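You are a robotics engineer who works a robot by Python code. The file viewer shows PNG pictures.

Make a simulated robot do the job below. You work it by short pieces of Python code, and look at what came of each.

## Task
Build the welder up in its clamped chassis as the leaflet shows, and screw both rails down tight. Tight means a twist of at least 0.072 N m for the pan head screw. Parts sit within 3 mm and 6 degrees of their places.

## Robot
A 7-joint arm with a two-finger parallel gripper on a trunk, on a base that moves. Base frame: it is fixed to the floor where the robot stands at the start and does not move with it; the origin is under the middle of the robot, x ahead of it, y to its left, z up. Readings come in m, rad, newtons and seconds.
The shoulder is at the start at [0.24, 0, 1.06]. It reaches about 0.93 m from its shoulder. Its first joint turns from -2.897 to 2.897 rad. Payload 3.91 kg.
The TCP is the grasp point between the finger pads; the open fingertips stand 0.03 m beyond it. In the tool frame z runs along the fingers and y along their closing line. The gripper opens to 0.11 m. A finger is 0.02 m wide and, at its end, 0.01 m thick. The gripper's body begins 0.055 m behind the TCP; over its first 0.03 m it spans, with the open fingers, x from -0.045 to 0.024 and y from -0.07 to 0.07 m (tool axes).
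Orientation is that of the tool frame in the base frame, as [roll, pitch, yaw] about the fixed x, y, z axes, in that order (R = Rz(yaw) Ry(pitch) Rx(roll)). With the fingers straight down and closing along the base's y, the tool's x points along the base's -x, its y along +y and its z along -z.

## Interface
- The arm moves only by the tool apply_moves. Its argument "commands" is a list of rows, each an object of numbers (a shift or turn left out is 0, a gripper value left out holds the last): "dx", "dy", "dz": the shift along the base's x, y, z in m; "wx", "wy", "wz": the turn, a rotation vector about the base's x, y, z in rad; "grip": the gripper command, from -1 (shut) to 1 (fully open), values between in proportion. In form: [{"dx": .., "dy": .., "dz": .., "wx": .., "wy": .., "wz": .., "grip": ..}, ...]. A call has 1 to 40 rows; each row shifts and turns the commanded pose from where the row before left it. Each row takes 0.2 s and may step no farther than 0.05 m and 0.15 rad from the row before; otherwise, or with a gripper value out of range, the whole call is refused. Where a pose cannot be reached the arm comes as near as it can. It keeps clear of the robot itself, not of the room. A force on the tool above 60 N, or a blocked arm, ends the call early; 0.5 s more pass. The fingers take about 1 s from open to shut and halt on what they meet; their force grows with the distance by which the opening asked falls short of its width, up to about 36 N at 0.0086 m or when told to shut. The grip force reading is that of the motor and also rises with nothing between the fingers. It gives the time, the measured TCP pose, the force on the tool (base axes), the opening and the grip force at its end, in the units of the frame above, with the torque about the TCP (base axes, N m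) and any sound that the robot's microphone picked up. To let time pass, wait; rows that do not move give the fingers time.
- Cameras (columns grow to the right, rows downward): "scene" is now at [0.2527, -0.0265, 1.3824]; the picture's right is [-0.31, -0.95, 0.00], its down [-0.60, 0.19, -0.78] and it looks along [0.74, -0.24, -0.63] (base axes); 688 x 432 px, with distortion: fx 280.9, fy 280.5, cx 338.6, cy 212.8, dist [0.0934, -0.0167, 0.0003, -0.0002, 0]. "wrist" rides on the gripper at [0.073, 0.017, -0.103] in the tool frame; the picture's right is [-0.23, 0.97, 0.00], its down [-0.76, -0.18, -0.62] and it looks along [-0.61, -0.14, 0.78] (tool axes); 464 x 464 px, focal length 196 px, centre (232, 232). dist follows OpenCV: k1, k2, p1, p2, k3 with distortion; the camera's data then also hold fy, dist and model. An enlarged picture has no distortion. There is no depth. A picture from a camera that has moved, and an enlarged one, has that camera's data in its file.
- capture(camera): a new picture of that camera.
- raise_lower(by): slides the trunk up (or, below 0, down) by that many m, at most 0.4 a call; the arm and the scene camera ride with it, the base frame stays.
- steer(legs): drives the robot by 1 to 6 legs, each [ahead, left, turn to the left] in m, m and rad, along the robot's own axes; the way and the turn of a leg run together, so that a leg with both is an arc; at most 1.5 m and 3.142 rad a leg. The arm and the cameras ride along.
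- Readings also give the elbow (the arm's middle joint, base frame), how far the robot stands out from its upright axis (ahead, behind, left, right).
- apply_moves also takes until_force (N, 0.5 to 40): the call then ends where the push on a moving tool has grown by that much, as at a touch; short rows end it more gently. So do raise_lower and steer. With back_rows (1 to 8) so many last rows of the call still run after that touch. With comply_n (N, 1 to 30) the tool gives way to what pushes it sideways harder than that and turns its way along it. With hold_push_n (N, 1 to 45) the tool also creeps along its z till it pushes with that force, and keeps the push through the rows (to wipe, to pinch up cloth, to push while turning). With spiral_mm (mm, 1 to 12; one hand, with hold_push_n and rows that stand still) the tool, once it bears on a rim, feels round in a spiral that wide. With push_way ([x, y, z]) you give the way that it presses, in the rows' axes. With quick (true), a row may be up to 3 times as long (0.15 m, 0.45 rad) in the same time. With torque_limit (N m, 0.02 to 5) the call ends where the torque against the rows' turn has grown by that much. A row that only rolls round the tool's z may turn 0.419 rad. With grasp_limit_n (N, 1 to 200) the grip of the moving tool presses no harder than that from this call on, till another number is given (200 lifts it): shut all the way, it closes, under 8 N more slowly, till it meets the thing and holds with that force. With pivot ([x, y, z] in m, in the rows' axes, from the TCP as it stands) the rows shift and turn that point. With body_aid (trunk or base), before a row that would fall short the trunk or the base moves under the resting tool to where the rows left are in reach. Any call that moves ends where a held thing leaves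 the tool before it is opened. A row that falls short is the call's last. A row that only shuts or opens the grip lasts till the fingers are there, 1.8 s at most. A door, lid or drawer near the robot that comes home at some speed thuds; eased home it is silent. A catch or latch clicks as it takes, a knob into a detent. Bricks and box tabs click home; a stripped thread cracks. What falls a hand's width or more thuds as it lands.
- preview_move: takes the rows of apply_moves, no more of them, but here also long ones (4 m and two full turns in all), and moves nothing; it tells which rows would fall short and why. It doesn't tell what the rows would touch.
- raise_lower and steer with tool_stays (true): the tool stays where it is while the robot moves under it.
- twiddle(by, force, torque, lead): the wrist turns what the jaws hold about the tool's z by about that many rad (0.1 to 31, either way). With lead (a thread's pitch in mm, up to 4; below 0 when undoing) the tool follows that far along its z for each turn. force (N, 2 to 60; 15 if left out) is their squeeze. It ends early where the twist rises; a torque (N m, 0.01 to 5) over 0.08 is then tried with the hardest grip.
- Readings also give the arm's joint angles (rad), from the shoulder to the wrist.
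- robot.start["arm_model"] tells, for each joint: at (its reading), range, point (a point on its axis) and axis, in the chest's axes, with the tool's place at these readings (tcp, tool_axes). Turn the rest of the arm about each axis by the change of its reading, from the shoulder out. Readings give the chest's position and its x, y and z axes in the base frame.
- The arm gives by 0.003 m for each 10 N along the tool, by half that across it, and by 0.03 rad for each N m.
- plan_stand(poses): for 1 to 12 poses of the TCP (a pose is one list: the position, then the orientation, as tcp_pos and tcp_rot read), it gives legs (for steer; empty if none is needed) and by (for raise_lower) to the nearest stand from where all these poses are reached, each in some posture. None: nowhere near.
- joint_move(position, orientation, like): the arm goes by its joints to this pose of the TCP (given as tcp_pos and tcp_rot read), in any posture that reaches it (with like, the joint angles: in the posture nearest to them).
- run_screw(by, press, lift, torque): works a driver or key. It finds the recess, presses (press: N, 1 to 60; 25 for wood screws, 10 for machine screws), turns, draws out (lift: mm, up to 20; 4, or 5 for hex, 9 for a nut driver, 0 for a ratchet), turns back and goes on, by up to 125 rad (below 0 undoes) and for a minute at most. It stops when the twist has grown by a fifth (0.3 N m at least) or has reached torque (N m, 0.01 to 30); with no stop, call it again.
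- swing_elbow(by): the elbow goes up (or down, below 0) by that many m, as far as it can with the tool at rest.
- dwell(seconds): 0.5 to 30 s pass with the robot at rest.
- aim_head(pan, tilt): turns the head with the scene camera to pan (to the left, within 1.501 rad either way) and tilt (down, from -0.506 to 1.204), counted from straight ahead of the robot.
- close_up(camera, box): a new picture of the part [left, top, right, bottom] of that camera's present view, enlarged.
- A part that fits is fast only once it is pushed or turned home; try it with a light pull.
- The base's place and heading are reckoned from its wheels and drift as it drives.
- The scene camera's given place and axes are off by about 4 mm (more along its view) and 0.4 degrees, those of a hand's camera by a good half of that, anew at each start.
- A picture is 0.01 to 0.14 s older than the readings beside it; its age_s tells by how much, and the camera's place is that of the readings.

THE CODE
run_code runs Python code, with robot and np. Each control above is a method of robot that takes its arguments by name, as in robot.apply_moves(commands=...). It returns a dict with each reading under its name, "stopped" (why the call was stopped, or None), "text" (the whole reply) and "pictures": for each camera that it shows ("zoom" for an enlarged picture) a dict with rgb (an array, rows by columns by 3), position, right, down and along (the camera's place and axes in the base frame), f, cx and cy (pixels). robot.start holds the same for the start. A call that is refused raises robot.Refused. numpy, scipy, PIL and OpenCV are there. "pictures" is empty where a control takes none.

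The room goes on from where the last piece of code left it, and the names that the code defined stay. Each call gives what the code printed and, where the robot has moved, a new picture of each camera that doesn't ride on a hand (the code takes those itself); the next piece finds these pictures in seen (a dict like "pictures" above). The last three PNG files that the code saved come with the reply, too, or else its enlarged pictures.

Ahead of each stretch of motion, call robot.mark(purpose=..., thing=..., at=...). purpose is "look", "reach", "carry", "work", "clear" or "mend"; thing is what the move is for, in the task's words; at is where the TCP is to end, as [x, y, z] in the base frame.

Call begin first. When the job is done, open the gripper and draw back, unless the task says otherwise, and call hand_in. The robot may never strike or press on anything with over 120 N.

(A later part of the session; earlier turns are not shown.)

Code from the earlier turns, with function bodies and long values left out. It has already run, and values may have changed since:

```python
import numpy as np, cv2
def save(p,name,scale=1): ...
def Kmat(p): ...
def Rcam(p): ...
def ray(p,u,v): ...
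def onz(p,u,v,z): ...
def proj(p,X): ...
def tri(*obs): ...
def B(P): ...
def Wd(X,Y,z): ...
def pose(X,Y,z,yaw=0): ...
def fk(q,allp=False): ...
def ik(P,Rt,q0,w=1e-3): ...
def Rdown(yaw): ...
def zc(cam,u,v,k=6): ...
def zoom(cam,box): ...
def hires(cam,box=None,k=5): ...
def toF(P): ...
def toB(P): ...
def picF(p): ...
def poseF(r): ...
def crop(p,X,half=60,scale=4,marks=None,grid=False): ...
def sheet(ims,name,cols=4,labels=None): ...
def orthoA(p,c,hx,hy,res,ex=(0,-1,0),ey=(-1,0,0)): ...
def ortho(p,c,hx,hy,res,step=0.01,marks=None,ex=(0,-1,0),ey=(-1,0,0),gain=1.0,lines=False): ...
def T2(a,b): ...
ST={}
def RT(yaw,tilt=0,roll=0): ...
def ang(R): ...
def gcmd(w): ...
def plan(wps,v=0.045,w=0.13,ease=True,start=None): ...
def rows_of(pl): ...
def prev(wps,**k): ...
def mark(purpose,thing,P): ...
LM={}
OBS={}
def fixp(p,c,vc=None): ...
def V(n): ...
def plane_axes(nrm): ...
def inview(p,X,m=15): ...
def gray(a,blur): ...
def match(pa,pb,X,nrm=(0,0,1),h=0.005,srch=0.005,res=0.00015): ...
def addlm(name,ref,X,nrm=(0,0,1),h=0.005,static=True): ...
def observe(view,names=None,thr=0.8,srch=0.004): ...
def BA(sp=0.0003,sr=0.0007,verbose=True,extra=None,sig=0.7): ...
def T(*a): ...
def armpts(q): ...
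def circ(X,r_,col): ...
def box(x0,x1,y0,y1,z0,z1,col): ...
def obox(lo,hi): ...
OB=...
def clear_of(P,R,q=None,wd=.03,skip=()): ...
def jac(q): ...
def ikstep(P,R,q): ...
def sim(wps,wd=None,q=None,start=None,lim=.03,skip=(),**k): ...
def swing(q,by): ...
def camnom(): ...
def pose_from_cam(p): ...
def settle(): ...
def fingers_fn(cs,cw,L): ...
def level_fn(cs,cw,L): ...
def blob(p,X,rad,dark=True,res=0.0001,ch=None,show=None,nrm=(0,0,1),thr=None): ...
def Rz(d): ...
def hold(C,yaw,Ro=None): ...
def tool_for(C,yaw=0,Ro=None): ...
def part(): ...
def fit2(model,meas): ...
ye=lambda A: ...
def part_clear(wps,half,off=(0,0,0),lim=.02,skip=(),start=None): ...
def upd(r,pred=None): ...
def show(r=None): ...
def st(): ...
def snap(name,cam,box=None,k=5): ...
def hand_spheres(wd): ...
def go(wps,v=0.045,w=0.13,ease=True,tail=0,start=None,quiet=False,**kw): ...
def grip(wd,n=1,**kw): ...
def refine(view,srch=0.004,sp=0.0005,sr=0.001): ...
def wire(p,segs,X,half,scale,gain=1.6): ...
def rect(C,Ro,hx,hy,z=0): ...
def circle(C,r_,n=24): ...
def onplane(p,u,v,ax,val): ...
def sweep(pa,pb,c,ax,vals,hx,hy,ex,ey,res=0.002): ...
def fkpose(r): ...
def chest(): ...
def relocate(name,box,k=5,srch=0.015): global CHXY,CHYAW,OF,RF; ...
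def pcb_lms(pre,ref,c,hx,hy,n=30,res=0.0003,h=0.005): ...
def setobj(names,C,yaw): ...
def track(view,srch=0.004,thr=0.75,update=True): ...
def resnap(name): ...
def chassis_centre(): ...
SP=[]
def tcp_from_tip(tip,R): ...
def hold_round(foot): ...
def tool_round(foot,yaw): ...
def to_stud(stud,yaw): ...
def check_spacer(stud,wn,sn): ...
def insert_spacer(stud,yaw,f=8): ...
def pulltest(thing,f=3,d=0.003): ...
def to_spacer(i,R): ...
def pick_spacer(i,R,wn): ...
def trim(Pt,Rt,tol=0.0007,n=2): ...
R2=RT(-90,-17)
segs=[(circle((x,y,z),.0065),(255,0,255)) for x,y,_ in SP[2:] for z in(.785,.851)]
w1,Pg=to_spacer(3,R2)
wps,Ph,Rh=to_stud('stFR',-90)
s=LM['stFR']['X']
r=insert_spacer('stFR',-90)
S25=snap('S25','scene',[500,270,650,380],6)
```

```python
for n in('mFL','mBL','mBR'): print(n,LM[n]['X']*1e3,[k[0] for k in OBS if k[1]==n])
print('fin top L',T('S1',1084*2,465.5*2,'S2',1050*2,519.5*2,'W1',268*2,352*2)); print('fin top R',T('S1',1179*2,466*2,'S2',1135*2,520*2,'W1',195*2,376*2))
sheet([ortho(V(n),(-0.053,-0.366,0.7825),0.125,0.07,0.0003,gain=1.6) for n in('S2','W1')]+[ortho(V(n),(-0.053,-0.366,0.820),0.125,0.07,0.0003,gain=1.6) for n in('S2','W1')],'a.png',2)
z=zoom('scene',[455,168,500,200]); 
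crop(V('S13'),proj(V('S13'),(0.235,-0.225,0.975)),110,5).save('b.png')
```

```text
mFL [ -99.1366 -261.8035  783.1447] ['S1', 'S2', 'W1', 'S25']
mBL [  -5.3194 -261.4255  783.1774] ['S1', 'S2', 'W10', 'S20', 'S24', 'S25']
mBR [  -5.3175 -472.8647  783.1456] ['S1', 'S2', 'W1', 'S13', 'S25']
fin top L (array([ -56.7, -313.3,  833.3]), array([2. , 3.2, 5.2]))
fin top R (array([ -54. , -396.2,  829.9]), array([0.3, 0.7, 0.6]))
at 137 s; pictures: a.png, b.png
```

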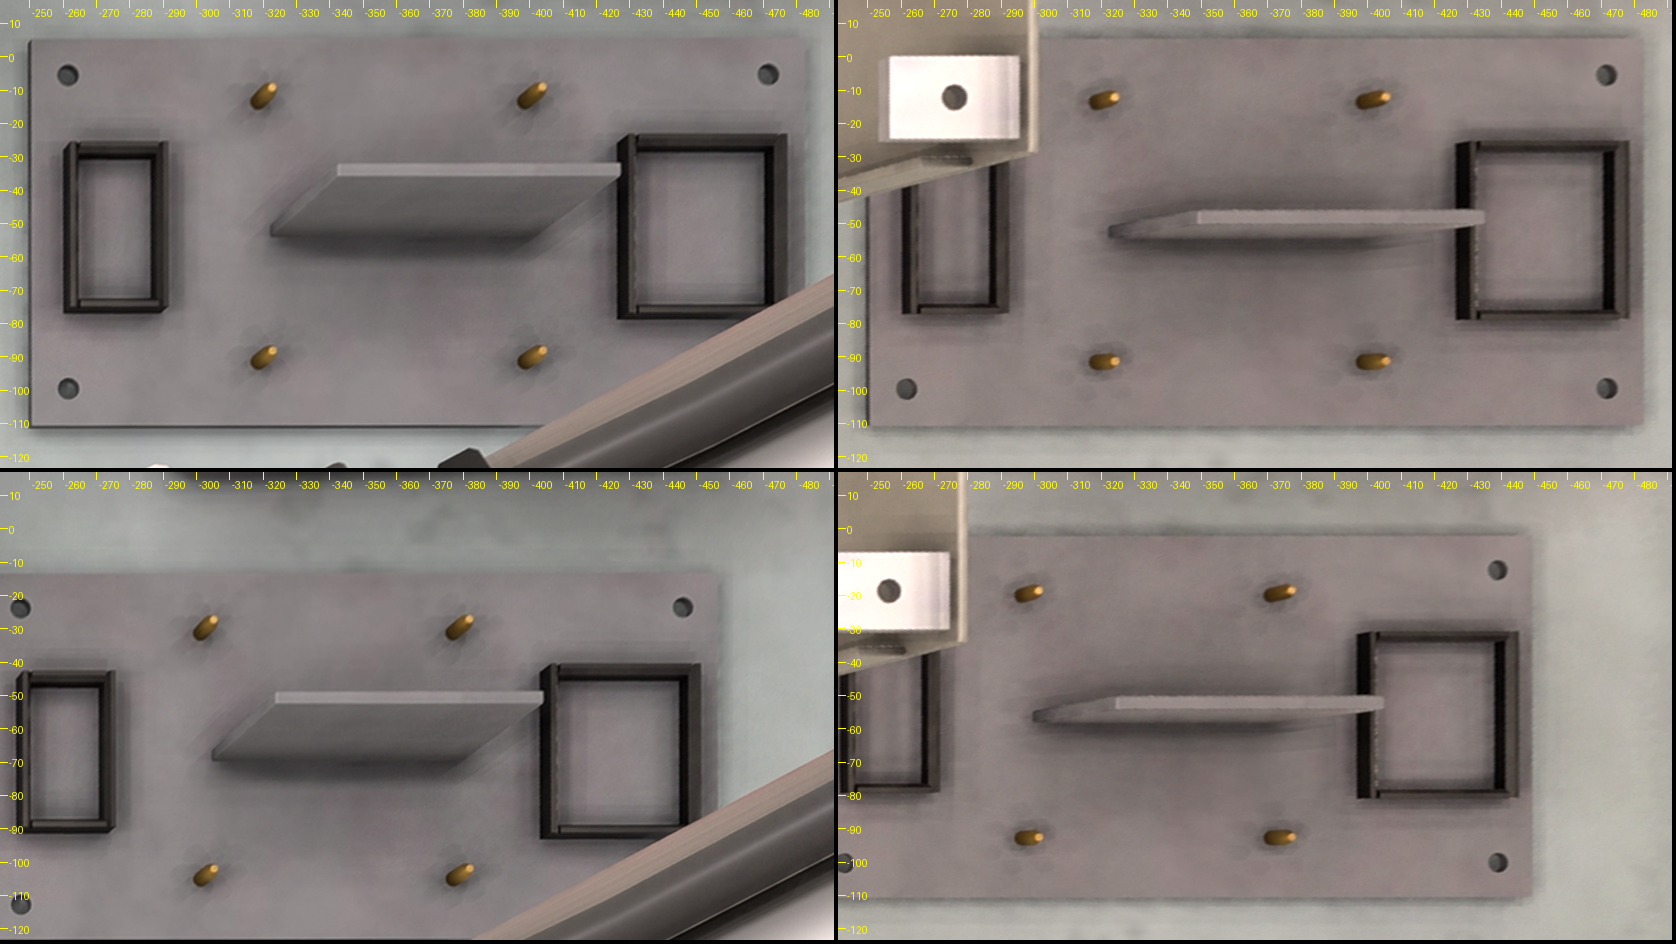

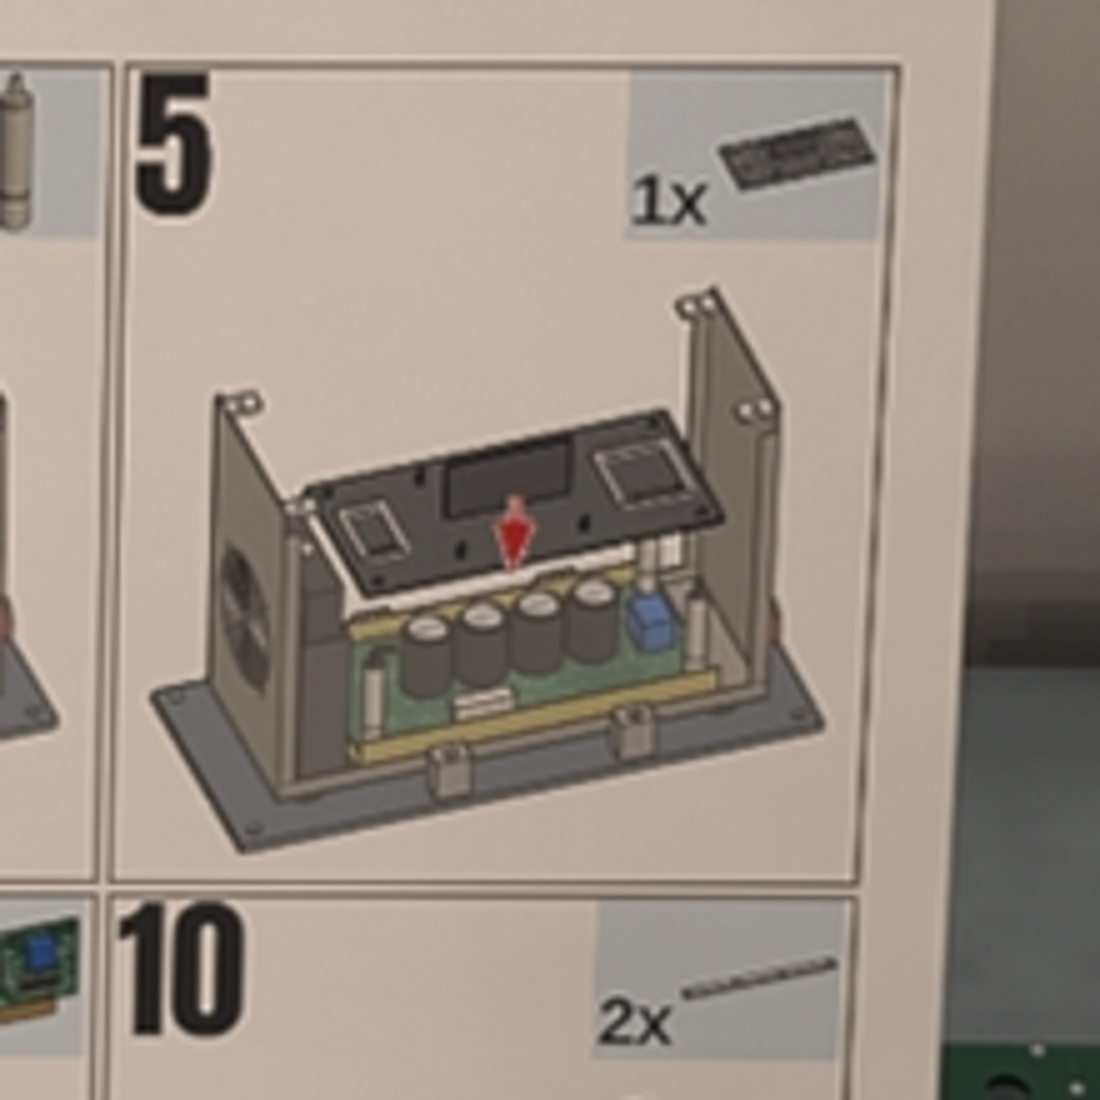

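```python
OB['spFR']=obox((-.053,-.1255,.815),(-.040,-.1125,.893))
Rm=RT(-90,0); Pm=np.array([-0.0525,-0.3665,0.828]); P0=ST['P'].copy()
w1=[(P0+[0,0.012,0.04],ST['R'],0.028,0.02),(P0+[-0.01,0.03,0.215],RT(-90,-10),None,0.05),(Pm+[0,0,0.275],Rm,None,0.08),(Pm+[0,0,0.045],Rm)]
sim(w1+[(Pm,Rm)],wd=.028,lim=.04,skip=('spFR','holder','fan','caps','relay'))
mark('clear','spacer',w1[1][0]); grip(0.028)
mark('reach','deck plate',Pm); go(w1,tail=1)
W27=snap('W27','wrist',[0,0,464,280],5); refine('W27'); save(W27,'a.png',0.5)
S26=snap('S26','scene',[340,225,530,350],6); observe('S26'); save(S26,'b.png',1.1)
```

```text
sim: ikerr 0.0000 q [ 1.75  1.37 -1.66  1.29 -1.74  1.44 -2.01] elb [-0.36  -0.185  1.087] | box-tabFR 17@8%, box-flFR 17@0%, finger-bench 18@100%, finger-flFR 24@0%, box-wallR 26@0%, flange-tabFR 28@0%, finger-wallR 34@0%, body-tabFR 37@8%, body-flFR 37@0%, finger-tabFR 38@18%
t=137.5 P [ -45.6 -107.3  895.5] ypr [-90.16 -17.55  -0.11] F [-0.3  0.1 -0.1] T [ 0.    0.   -0.03] w 27.7 ff 0.1 elb [-0.366 -0.191  1.172] q [ 1.76  1.62 -1.81  2.28 -1.95  1.52 -1.  ]
     tcp (-0.2 -0.6 -0.1) cam (1.0 1.0 -1.4) fk (0.7 0.5 0.6) pred (-1.1 -0.6 0.1) chest z 1.1613
   > mean force: [-1.01, -1.16, 0.31]
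t=141.7 P [ -52.3 -368.7  872.7] ypr [-90.03   0.1    0.33] F [-0.2 -0.8 -0.2] T [-0.04  0.01  0.  ] w 27.7 ff 0.1 elb [-0.361 -0.19   1.124] q [ 1.75  1.48 -1.67  1.31 -1.64  1.46 -2.  ]
     tcp (0.7 0.0 -0.3) cam (-0.2 -0.4 -0.6) fk (0.7 0.1 0.8) pred (-0.2 2.2 0.3) chest z 1.1611
scene [ 1.95 -2.76 -3.09 -5.65 -0.53 -1.2 ] +- [0.41 0.52 0.39 0.65 0.52 0.48]
wrist [ 0.89  0.89  2.76  1.97 -3.07 -3.64] +- [0.11 0.21 0.3  0.57 0.55 0.52]
W27 1 med 0.16 >3px: 0 [ 0.51  0.29 -0.12  0.05 -0.21 -0.27]
at 142 s; pictures: scene, a.png, b.png
```

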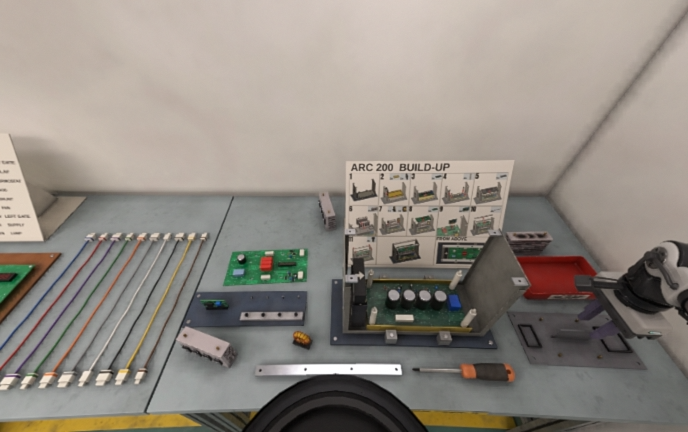

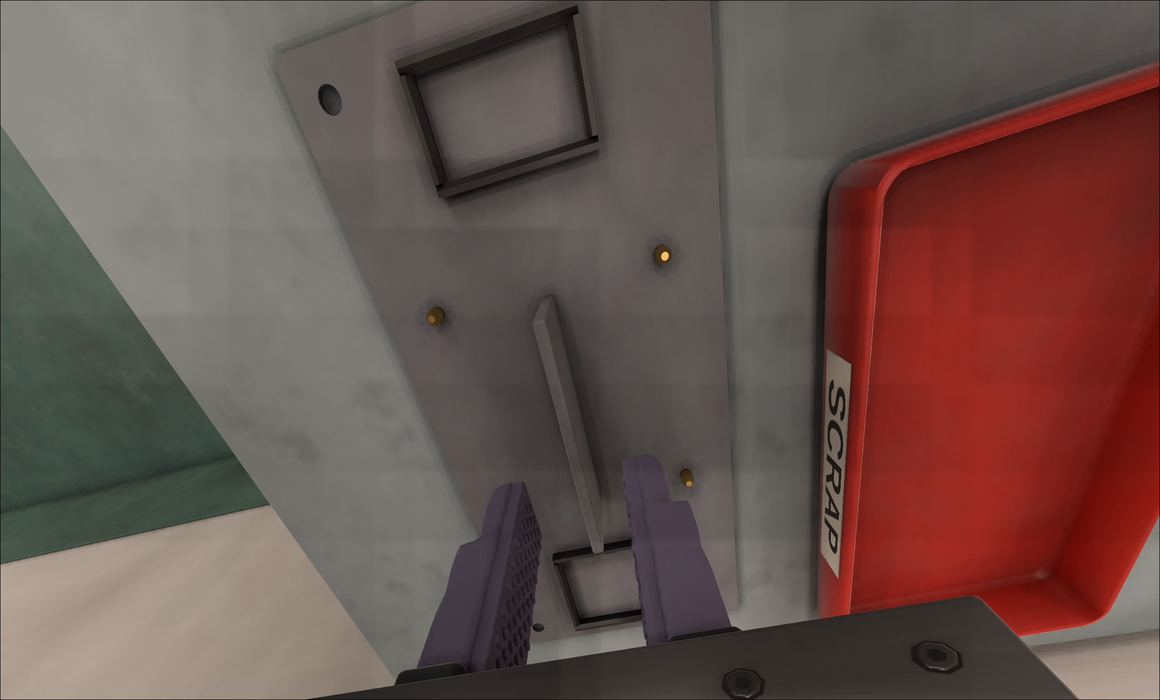

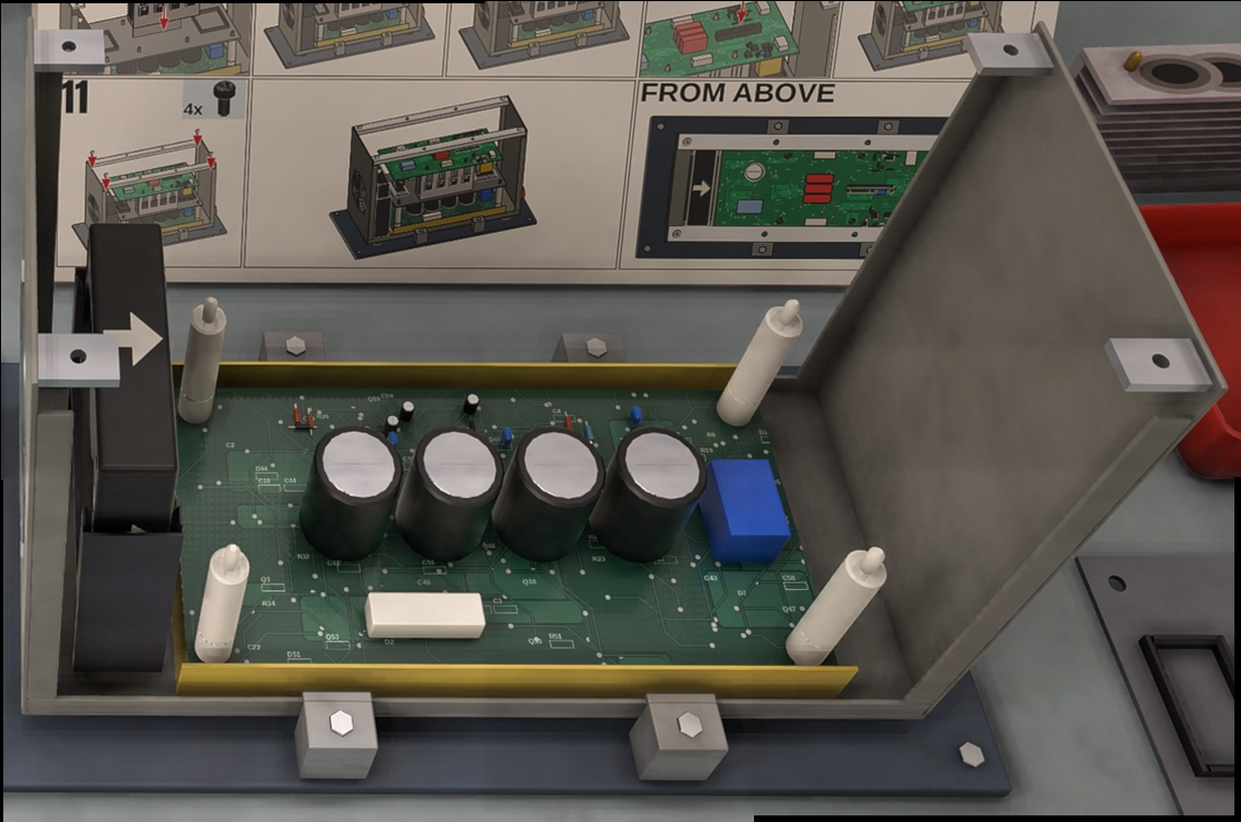

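```python
BA(sp=.0005,sr=.001,verbose=False)
sheet([crop(V('S26'),(*LM[n]['X'][:2],0.89),30,5,[(*LM[n]['X'][:2],0.893)],10) for n in('stFL','stFR','stBL','stBR')],'a.png',4)
ortho(V('W27'),(-0.0525,-0.366,0.7825),0.125,0.065,0.00016,gain=2).save('b.png')
print('pins',T('W27',664.7*2,256.2*2,'S2',1023*2,496.5*2),T('W27',431.5*2,319*2,'S2',1049*2,577*2),T('W27',689*2,483*2,'S2',1103*2,497*2))
print(blob(V('W27'),(-.0995,-.2615,.7825),.003)[0]*1e3)
go([(Pm+[0,0,0.02],Rm,0.018,0.005),(Pm,Rm)],v=0.018); grip(0.0,grasp_limit_n=200)
W28=snap('W28','wrist',[60,0,400,260],5); print(blob(V('W28'),(-.0995,-.2615,.7825),.003)[0]*1e3)
```

```text
pins (array([ -13.6, -317.8,  793. ]), array([0.5, 0.5])) (array([ -91.6, -318. ,  792.5]), array([0.1, 0.1])) (array([ -13.9, -396.8,  794.1]), array([0.1, 0.1]))
[-100.1024 -261.0638  782.5   ]
t=143.1 P [ -52.5 -366.2  828.3] ypr [-90.03   0.15   0.06] F [ 0.9 -0.2 -0.1] T [-0.01 -0.    0.  ] w 17.5 ff 0.1 elb [-0.358 -0.186  1.105] q [ 1.74  1.42 -1.72  1.29 -1.67  1.39 -2.  ]
     tcp (0.8 1.8 0.3) cam (-0.1 0.1 -1.0) fk (0.6 0.0 1.5) pred (0.0 -0.3 -0.3) chest z 1.1611
t=143.8 P [ -52.6 -366.2  828.4] ypr [-89.97   0.15   0.02] F [-0.1  0.3  0.2] T [ 0.01  0.06 -0.01] w 3.5 ff 36.0 elb [-0.358 -0.186  1.105] q [ 1.74  1.42 -1.72  1.29 -1.67  1.39 -2.  ]
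     tcp (0.7 1.8 0.1) cam (-0.1 0.0 -1.2) fk (-0.4 -0.5 1.4) pred (0.1 -0.0 -0.1) chest z 1.1611
   > mean force: [-0.24, -0.03, -0.17]
[-100.0364 -261.8587  782.5   ]
at 144 s; pictures: scene, a.png, b.png
```

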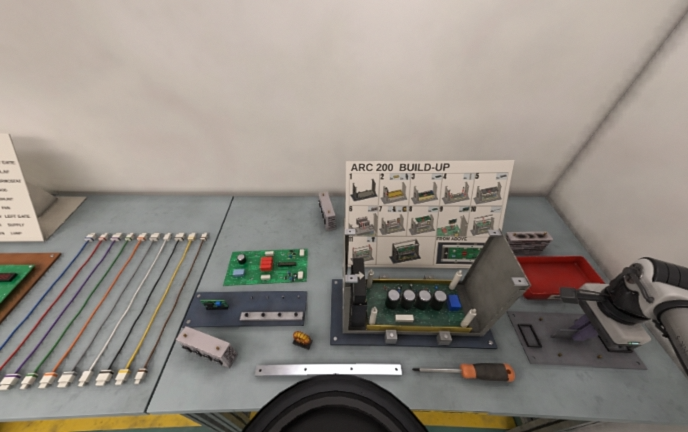

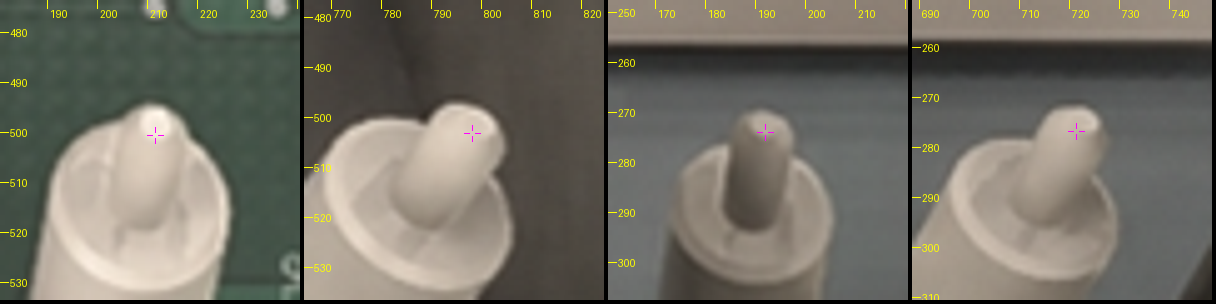

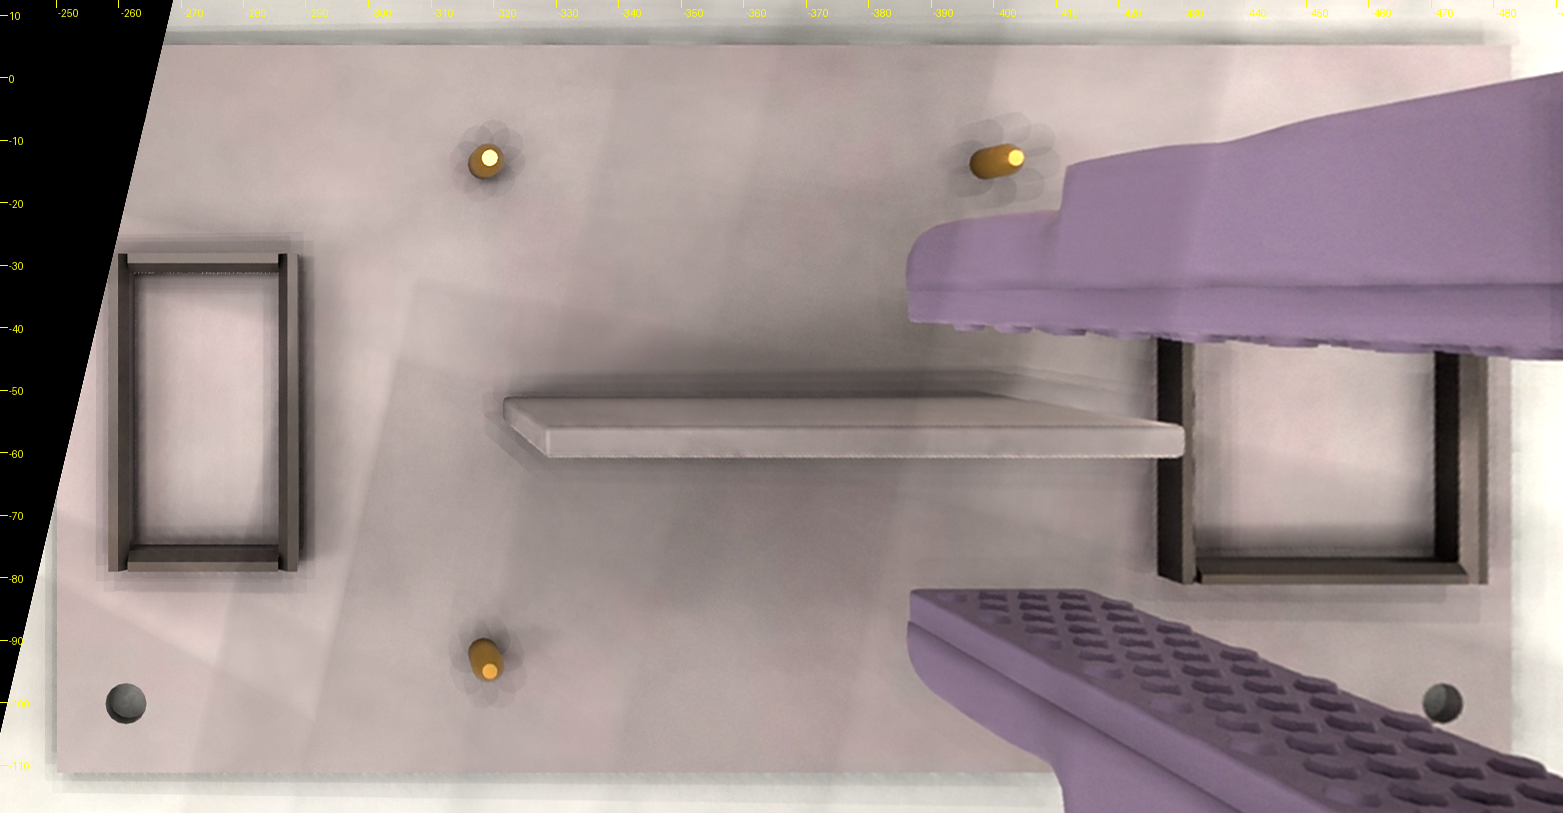

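```python
for n in('mFL','mBL','mBR'): LM[n]['static']=False
hold((-0.0530,-0.3667,0.7825),0.0); CH=chassis_centre()[:2]; print(CH)
Ph,Rh=tool_for((*CH,0.9025),0.04); P0=ST['P'].copy()
wps=[(P0+[0,0,0.30],ST['R'],None,0.05),(Ph+[0,0.012,0.18],Rh,None,0.03),(Ph+[0,0.011,0.10],Rh,None,0.012),(Ph+[0,-0.004,0.07],Rh,None,0.012),(Ph+[0,-0.001,0.015],Rh,None,0.01),(Ph,Rh)]
sim(wps+[(Ph-[0,0,0.02],Rh)],lim=.035); part_clear(wps,np.array([.058,.116,.001]),(0,0,-.001),lim=.03)
```

```text
[ 0.0005 -0.0144]
sim: ikerr 0.0000 q [ 1.6   1.71 -1.72  2.22 -1.55  1.37 -0.96] elb [-0.307 -0.189  1.205] | finger-bench 18@0%
part: bench 0.5@0%, holder 6.4@100%, spBR 7.8@100%, spFR 7.9@100%, spFL 7.9@100%, spBL 7.9@100%, fan 9.4@100%, flFR 17.1@92%, flBR 17.1@92%, tabFR 17.8@85%, tabBR 17.9@85%, tabBL 21.6@84%, tabFL 21.6@84%, wallR 25.7@92%
at 144 s; pictures: none, as the robot has not moved
```

```python
mark('carry','deck plate',Ph-[0,0,0.019])
go(wps,v=0.038,tail=2); ST['load']=max(0,-ST['r']['contact_force'][2]); st()
S27=snap('S27','scene',[340,240,500,340],6); observe('S27')
W29=snap('W29','wrist',[60,0,400,260],5); refine('W29'); st()
HOLES=[(-.047,.105),(-.047,-.105),(.047,.105),(.047,-.105)]
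C,Ro=part(); segs=[(circle(C+Ro@np.array([*h,0]),.0032),(255,0,255)) for h in HOLES]+[(circle((*LM[n]['X'][:2],0.895),.0012),(0,255,255)) for n in('stFL','stFR','stBL','stBR')]
sheet([wire(V('S27'),segs,C+Ro@np.array([*h,0]),28,5.5,1.6) for h in HOLES]+[wire(V('W29'),segs,C+Ro@np.array([*HOLES[0],0]),60,2.55,1.6)],'a.png',5); save(S27,'b.png',1.2)
```

```text
t=149.1 P [  0.9 -13.7 948.1] ypr [-89.94   0.04  -0.07] F [ 0.2  0.1 -1.7] T [ 0.02 -0.02  0.02] w 3.5 ff 35.7 elb [-0.314 -0.189  1.208] q [ 1.61  1.71 -1.66  2.23 -1.51  1.41 -0.96]
     tcp (0.3 -0.2 -0.0) cam (-0.7 0.2 0.0) fk (0.2 0.6 1.0) pred (-0.0 -0.2 0.3) chest z 1.1610
   > mean force: [0.36, 0.01, -1.97]
     part [  0.63 -14.31 902.24] rot [-0.11 -0.09  0.03]
scene [ 2.01 -2.79 -3.14 -5.65 -0.59 -1.22] +- [0.4  0.51 0.39 0.64 0.5  0.46]
wrist [ 0.89  0.9   2.73  1.99 -3.07 -3.66] +- [0.11 0.2  0.3  0.56 0.54 0.51]
W29 6 med 0.14 >3px: 0 [ 0.09  0.7   0.01  0.34 -0.13 -0.53]
tool now [  1.  -13.  948.2] [-89.97   0.06  -0.08]
     part [  0.72 -13.59 902.25] rot [-0.09 -0.1  -0.  ]
at 149 s; pictures: scene, a.png, b.png
```

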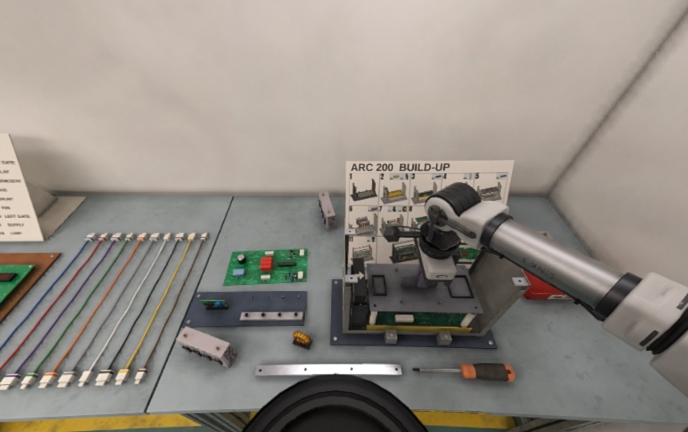

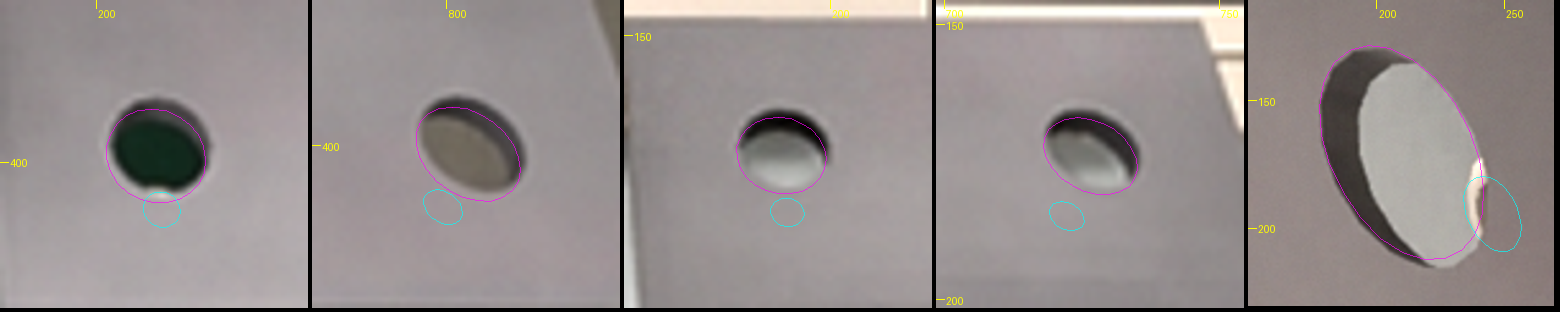

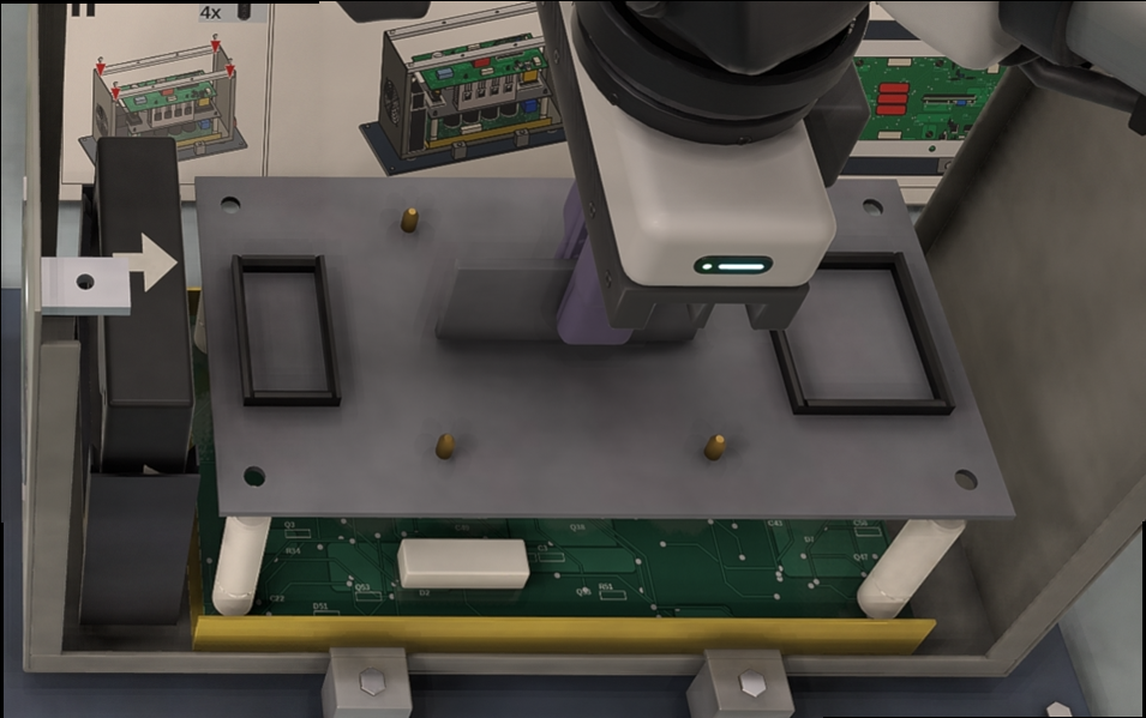

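```python
P1,Rd=tool_for((CH[0],CH[1],0.900),0.04); Pd,_=tool_for((CH[0],CH[1],0.878),0.04)
go([(P1,Rd,None,0.001),(Pd,Rd)],v=0.0025,until_force=9); st()
S28=snap('S28','scene',[340,240,500,340],6); observe('S28'); save(S28,'a.png',1.2)
```

```text
t=151.8 P [  0.7 -13.3 930.5] ypr [-89.98   0.1   -0.05] F [-0.3 -1.   1. ] T [-0.01  0.02  0.03] w 3.5 ff 35.9 elb [-0.308 -0.19   1.199] q [ 1.6   1.69 -1.7   2.22 -1.55  1.39 -0.96]
     tcp (0.0 -0.3 0.2) cam (-0.1 0.0 -0.0) fk (0.8 0.3 1.1) pred - chest z 1.1610
   > stopped in row 11: the force on the tool changed by as much as was asked; the commanded pose now lies on the row's line, as far along as the tool got
     part [  0.41 -13.82 884.59] rot [-0.05 -0.07 -0.01]
at 152 s; pictures: scene, a.png
```

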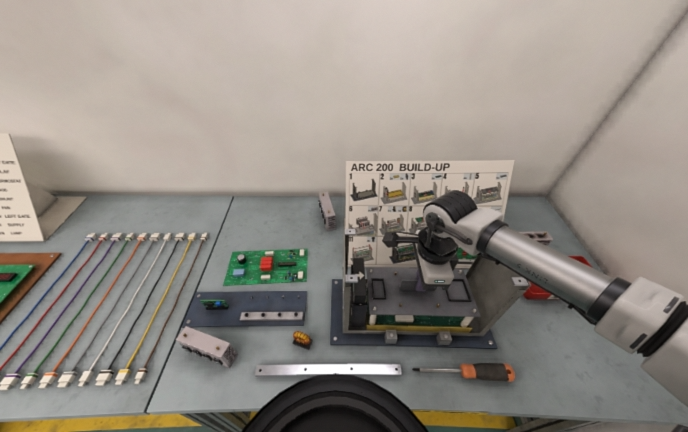

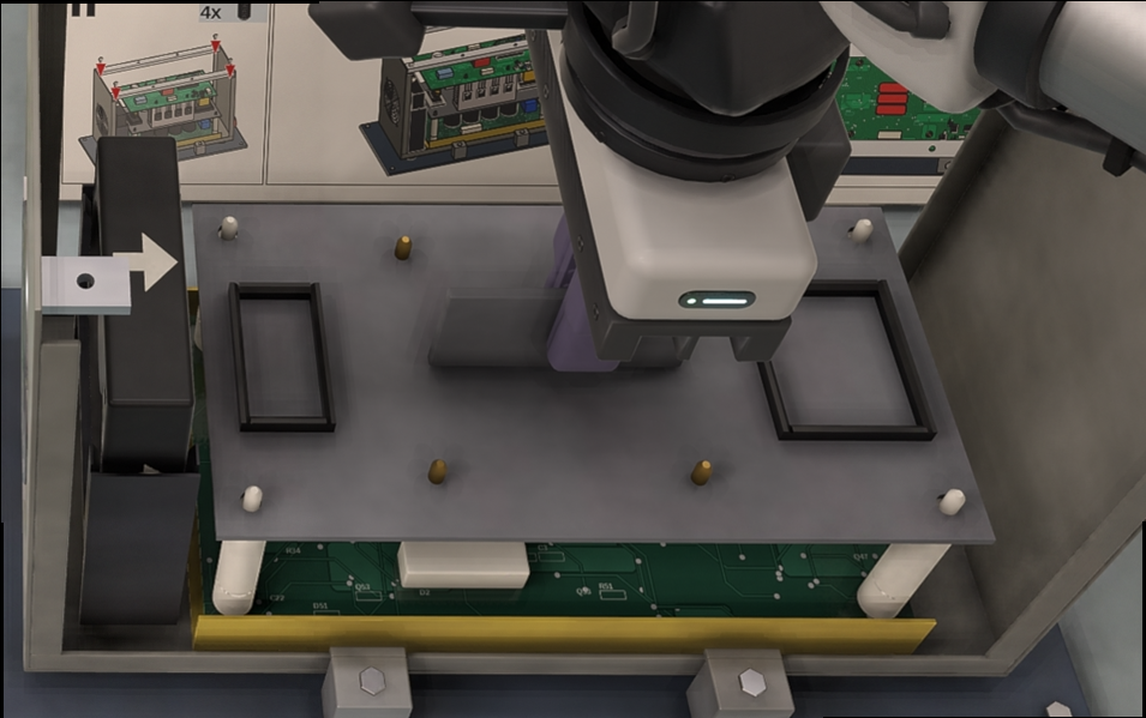

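```python
S29=snap('S29','scene',[165,315,250,375],6); observe('S29'); S30=snap('S30','scene',[295,180,360,240],6); observe('S30')
sheet([crop(V('S29'),(-0.09,0.46,0.83),190,2.1,None,20),crop(V('S30'),(0.33,0.2,0.83),130,3.07,None,20)],'a.png',2)
sheet([crop(V('W7'),(0.31,0.2,0.83),330,1.2,None,50),crop(V('W1'),(-0.09,0.44,0.82),200,2,None,50)],'b.png',2)
save(zoom('scene',[342,195,385,232]),'c.png',1.6)
```

```text
at 152 s; pictures: a.png, b.png, c.png
```

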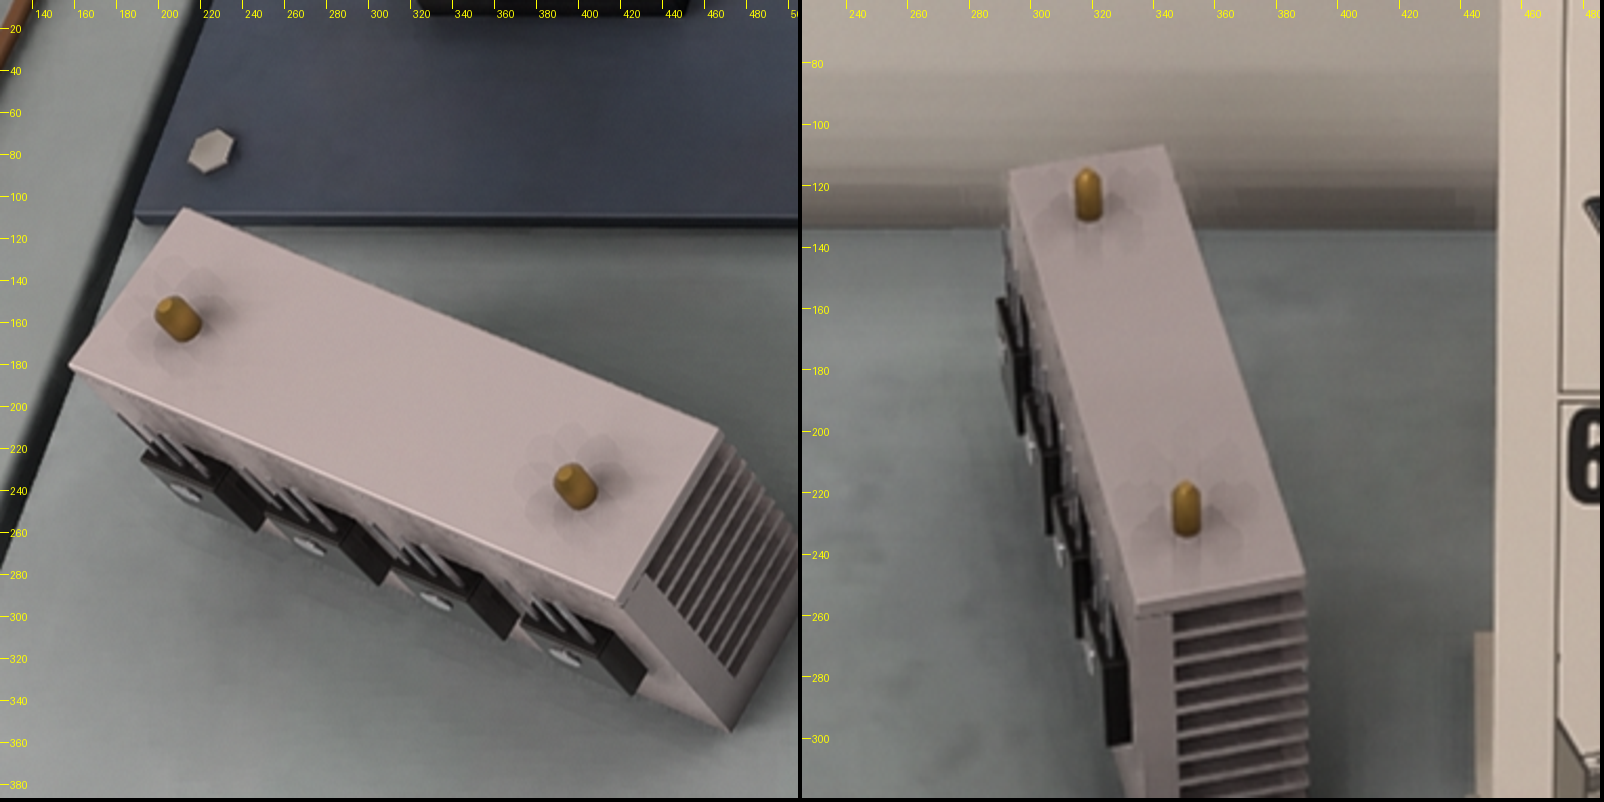

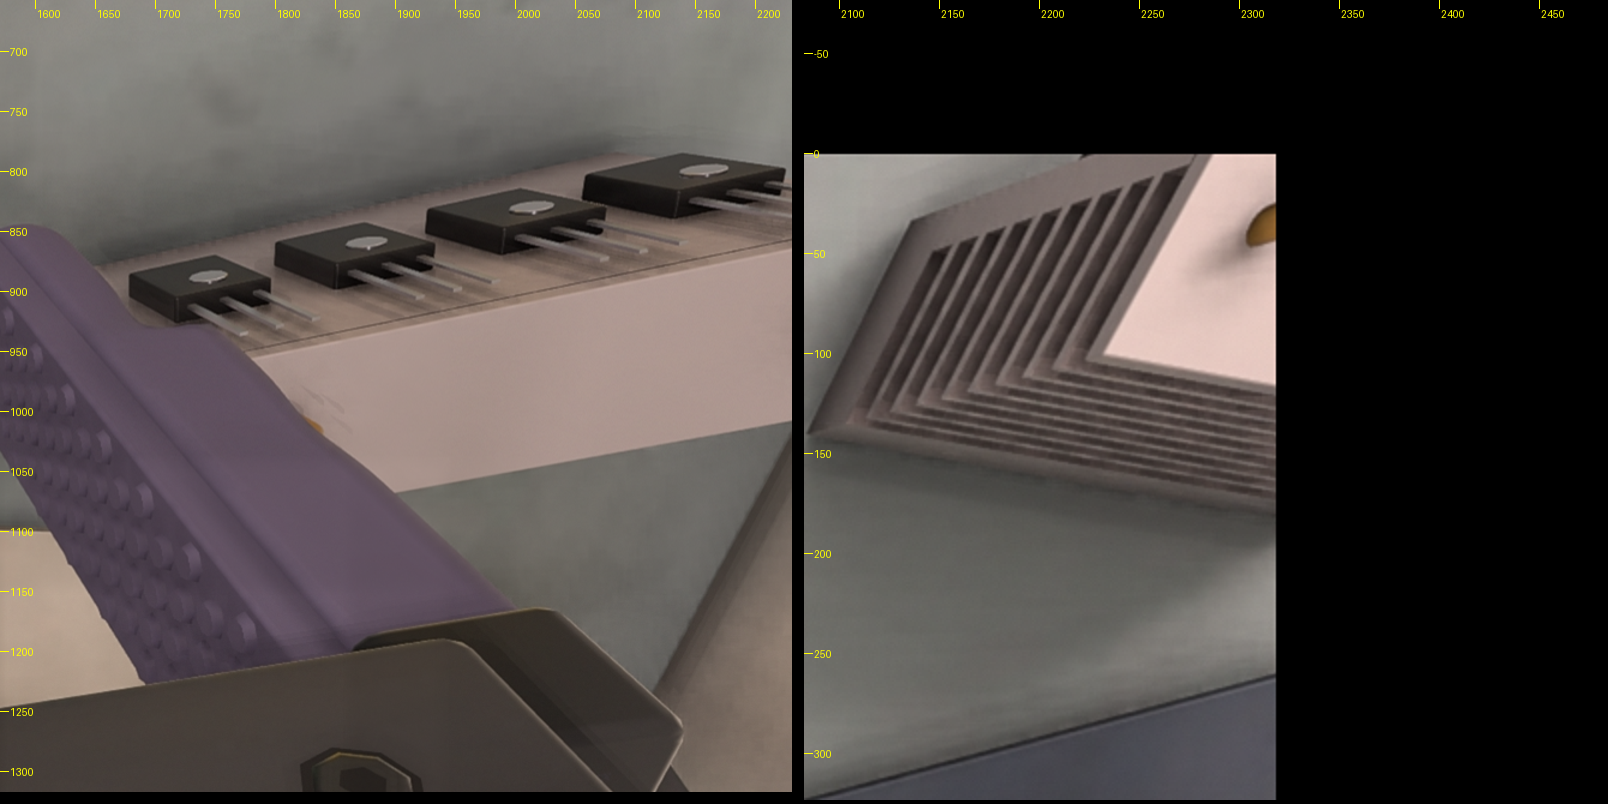

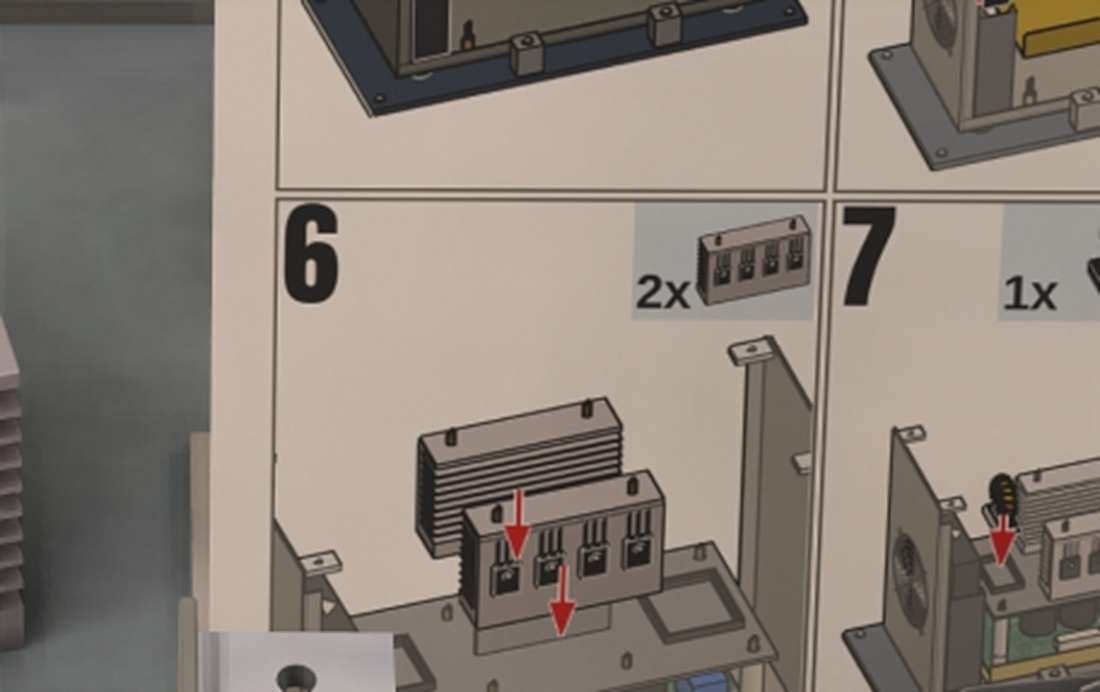

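```python
print(T('S29',466,210,'W1',2232,100),T('S29',472,355,'W1',2136,35))
zt=0.8405
for n,uvs in(('S29',((212,105),(466,210),(417,293),(157,180),(210.5,162),(401,242))),('S30',((293,115),(343.5,106.5),(389.5,246.5),(335,256),(319,127),(351,229.5)))):
    P=np.array([onz(V(n),u,v,zt) for u,v in uvs]); print(np.round(P*1e3,1),np.linalg.norm(P[0]-P[1]),np.linalg.norm(P[1]-P[2]),np.linalg.norm(P[4]-P[5]))
sheet([ortho(V('S29'),(-0.09,0.46,zt),0.07,0.06,0.0002),ortho(V('S30'),(0.33,0.2,zt),0.07,0.07,0.0002),ortho(V('S2'),(-0.09,0.46,zt),0.07,0.06,0.0002),ortho(V('W7'),(0.33,0.2,zt),0.07,0.07,0.0002)],'a.png',2)
```

```text
(array([-101.4,  396.6,  849.8]), array([0.2, 0.2])) (array([-128.2,  406.5,  779.4]), array([0.1, 0.1]))
[[ -60.8  504.5  840.5]
 [ -98.   400.1  840.5]
 [-125.8  409.6  840.5]
 [ -88.1  514.3  840.5]
 [ -81.6  497.4  840.5]
 [-109.   420.1  840.5]] 0.1108747066400346 0.029392439553475324 0.08201622377239465
[[378.5 236.5 840.5]
 [385.8 208.5 840.5]
 [277.7 181.2 840.5]
 [270.9 209.1 840.5]
 [368.7 221.6 840.5]
 [289.8 201.4 840.5]] 0.02890924313892909 0.11146839654069346 0.0814107150409353
at 152 s; pictures: a.png
```

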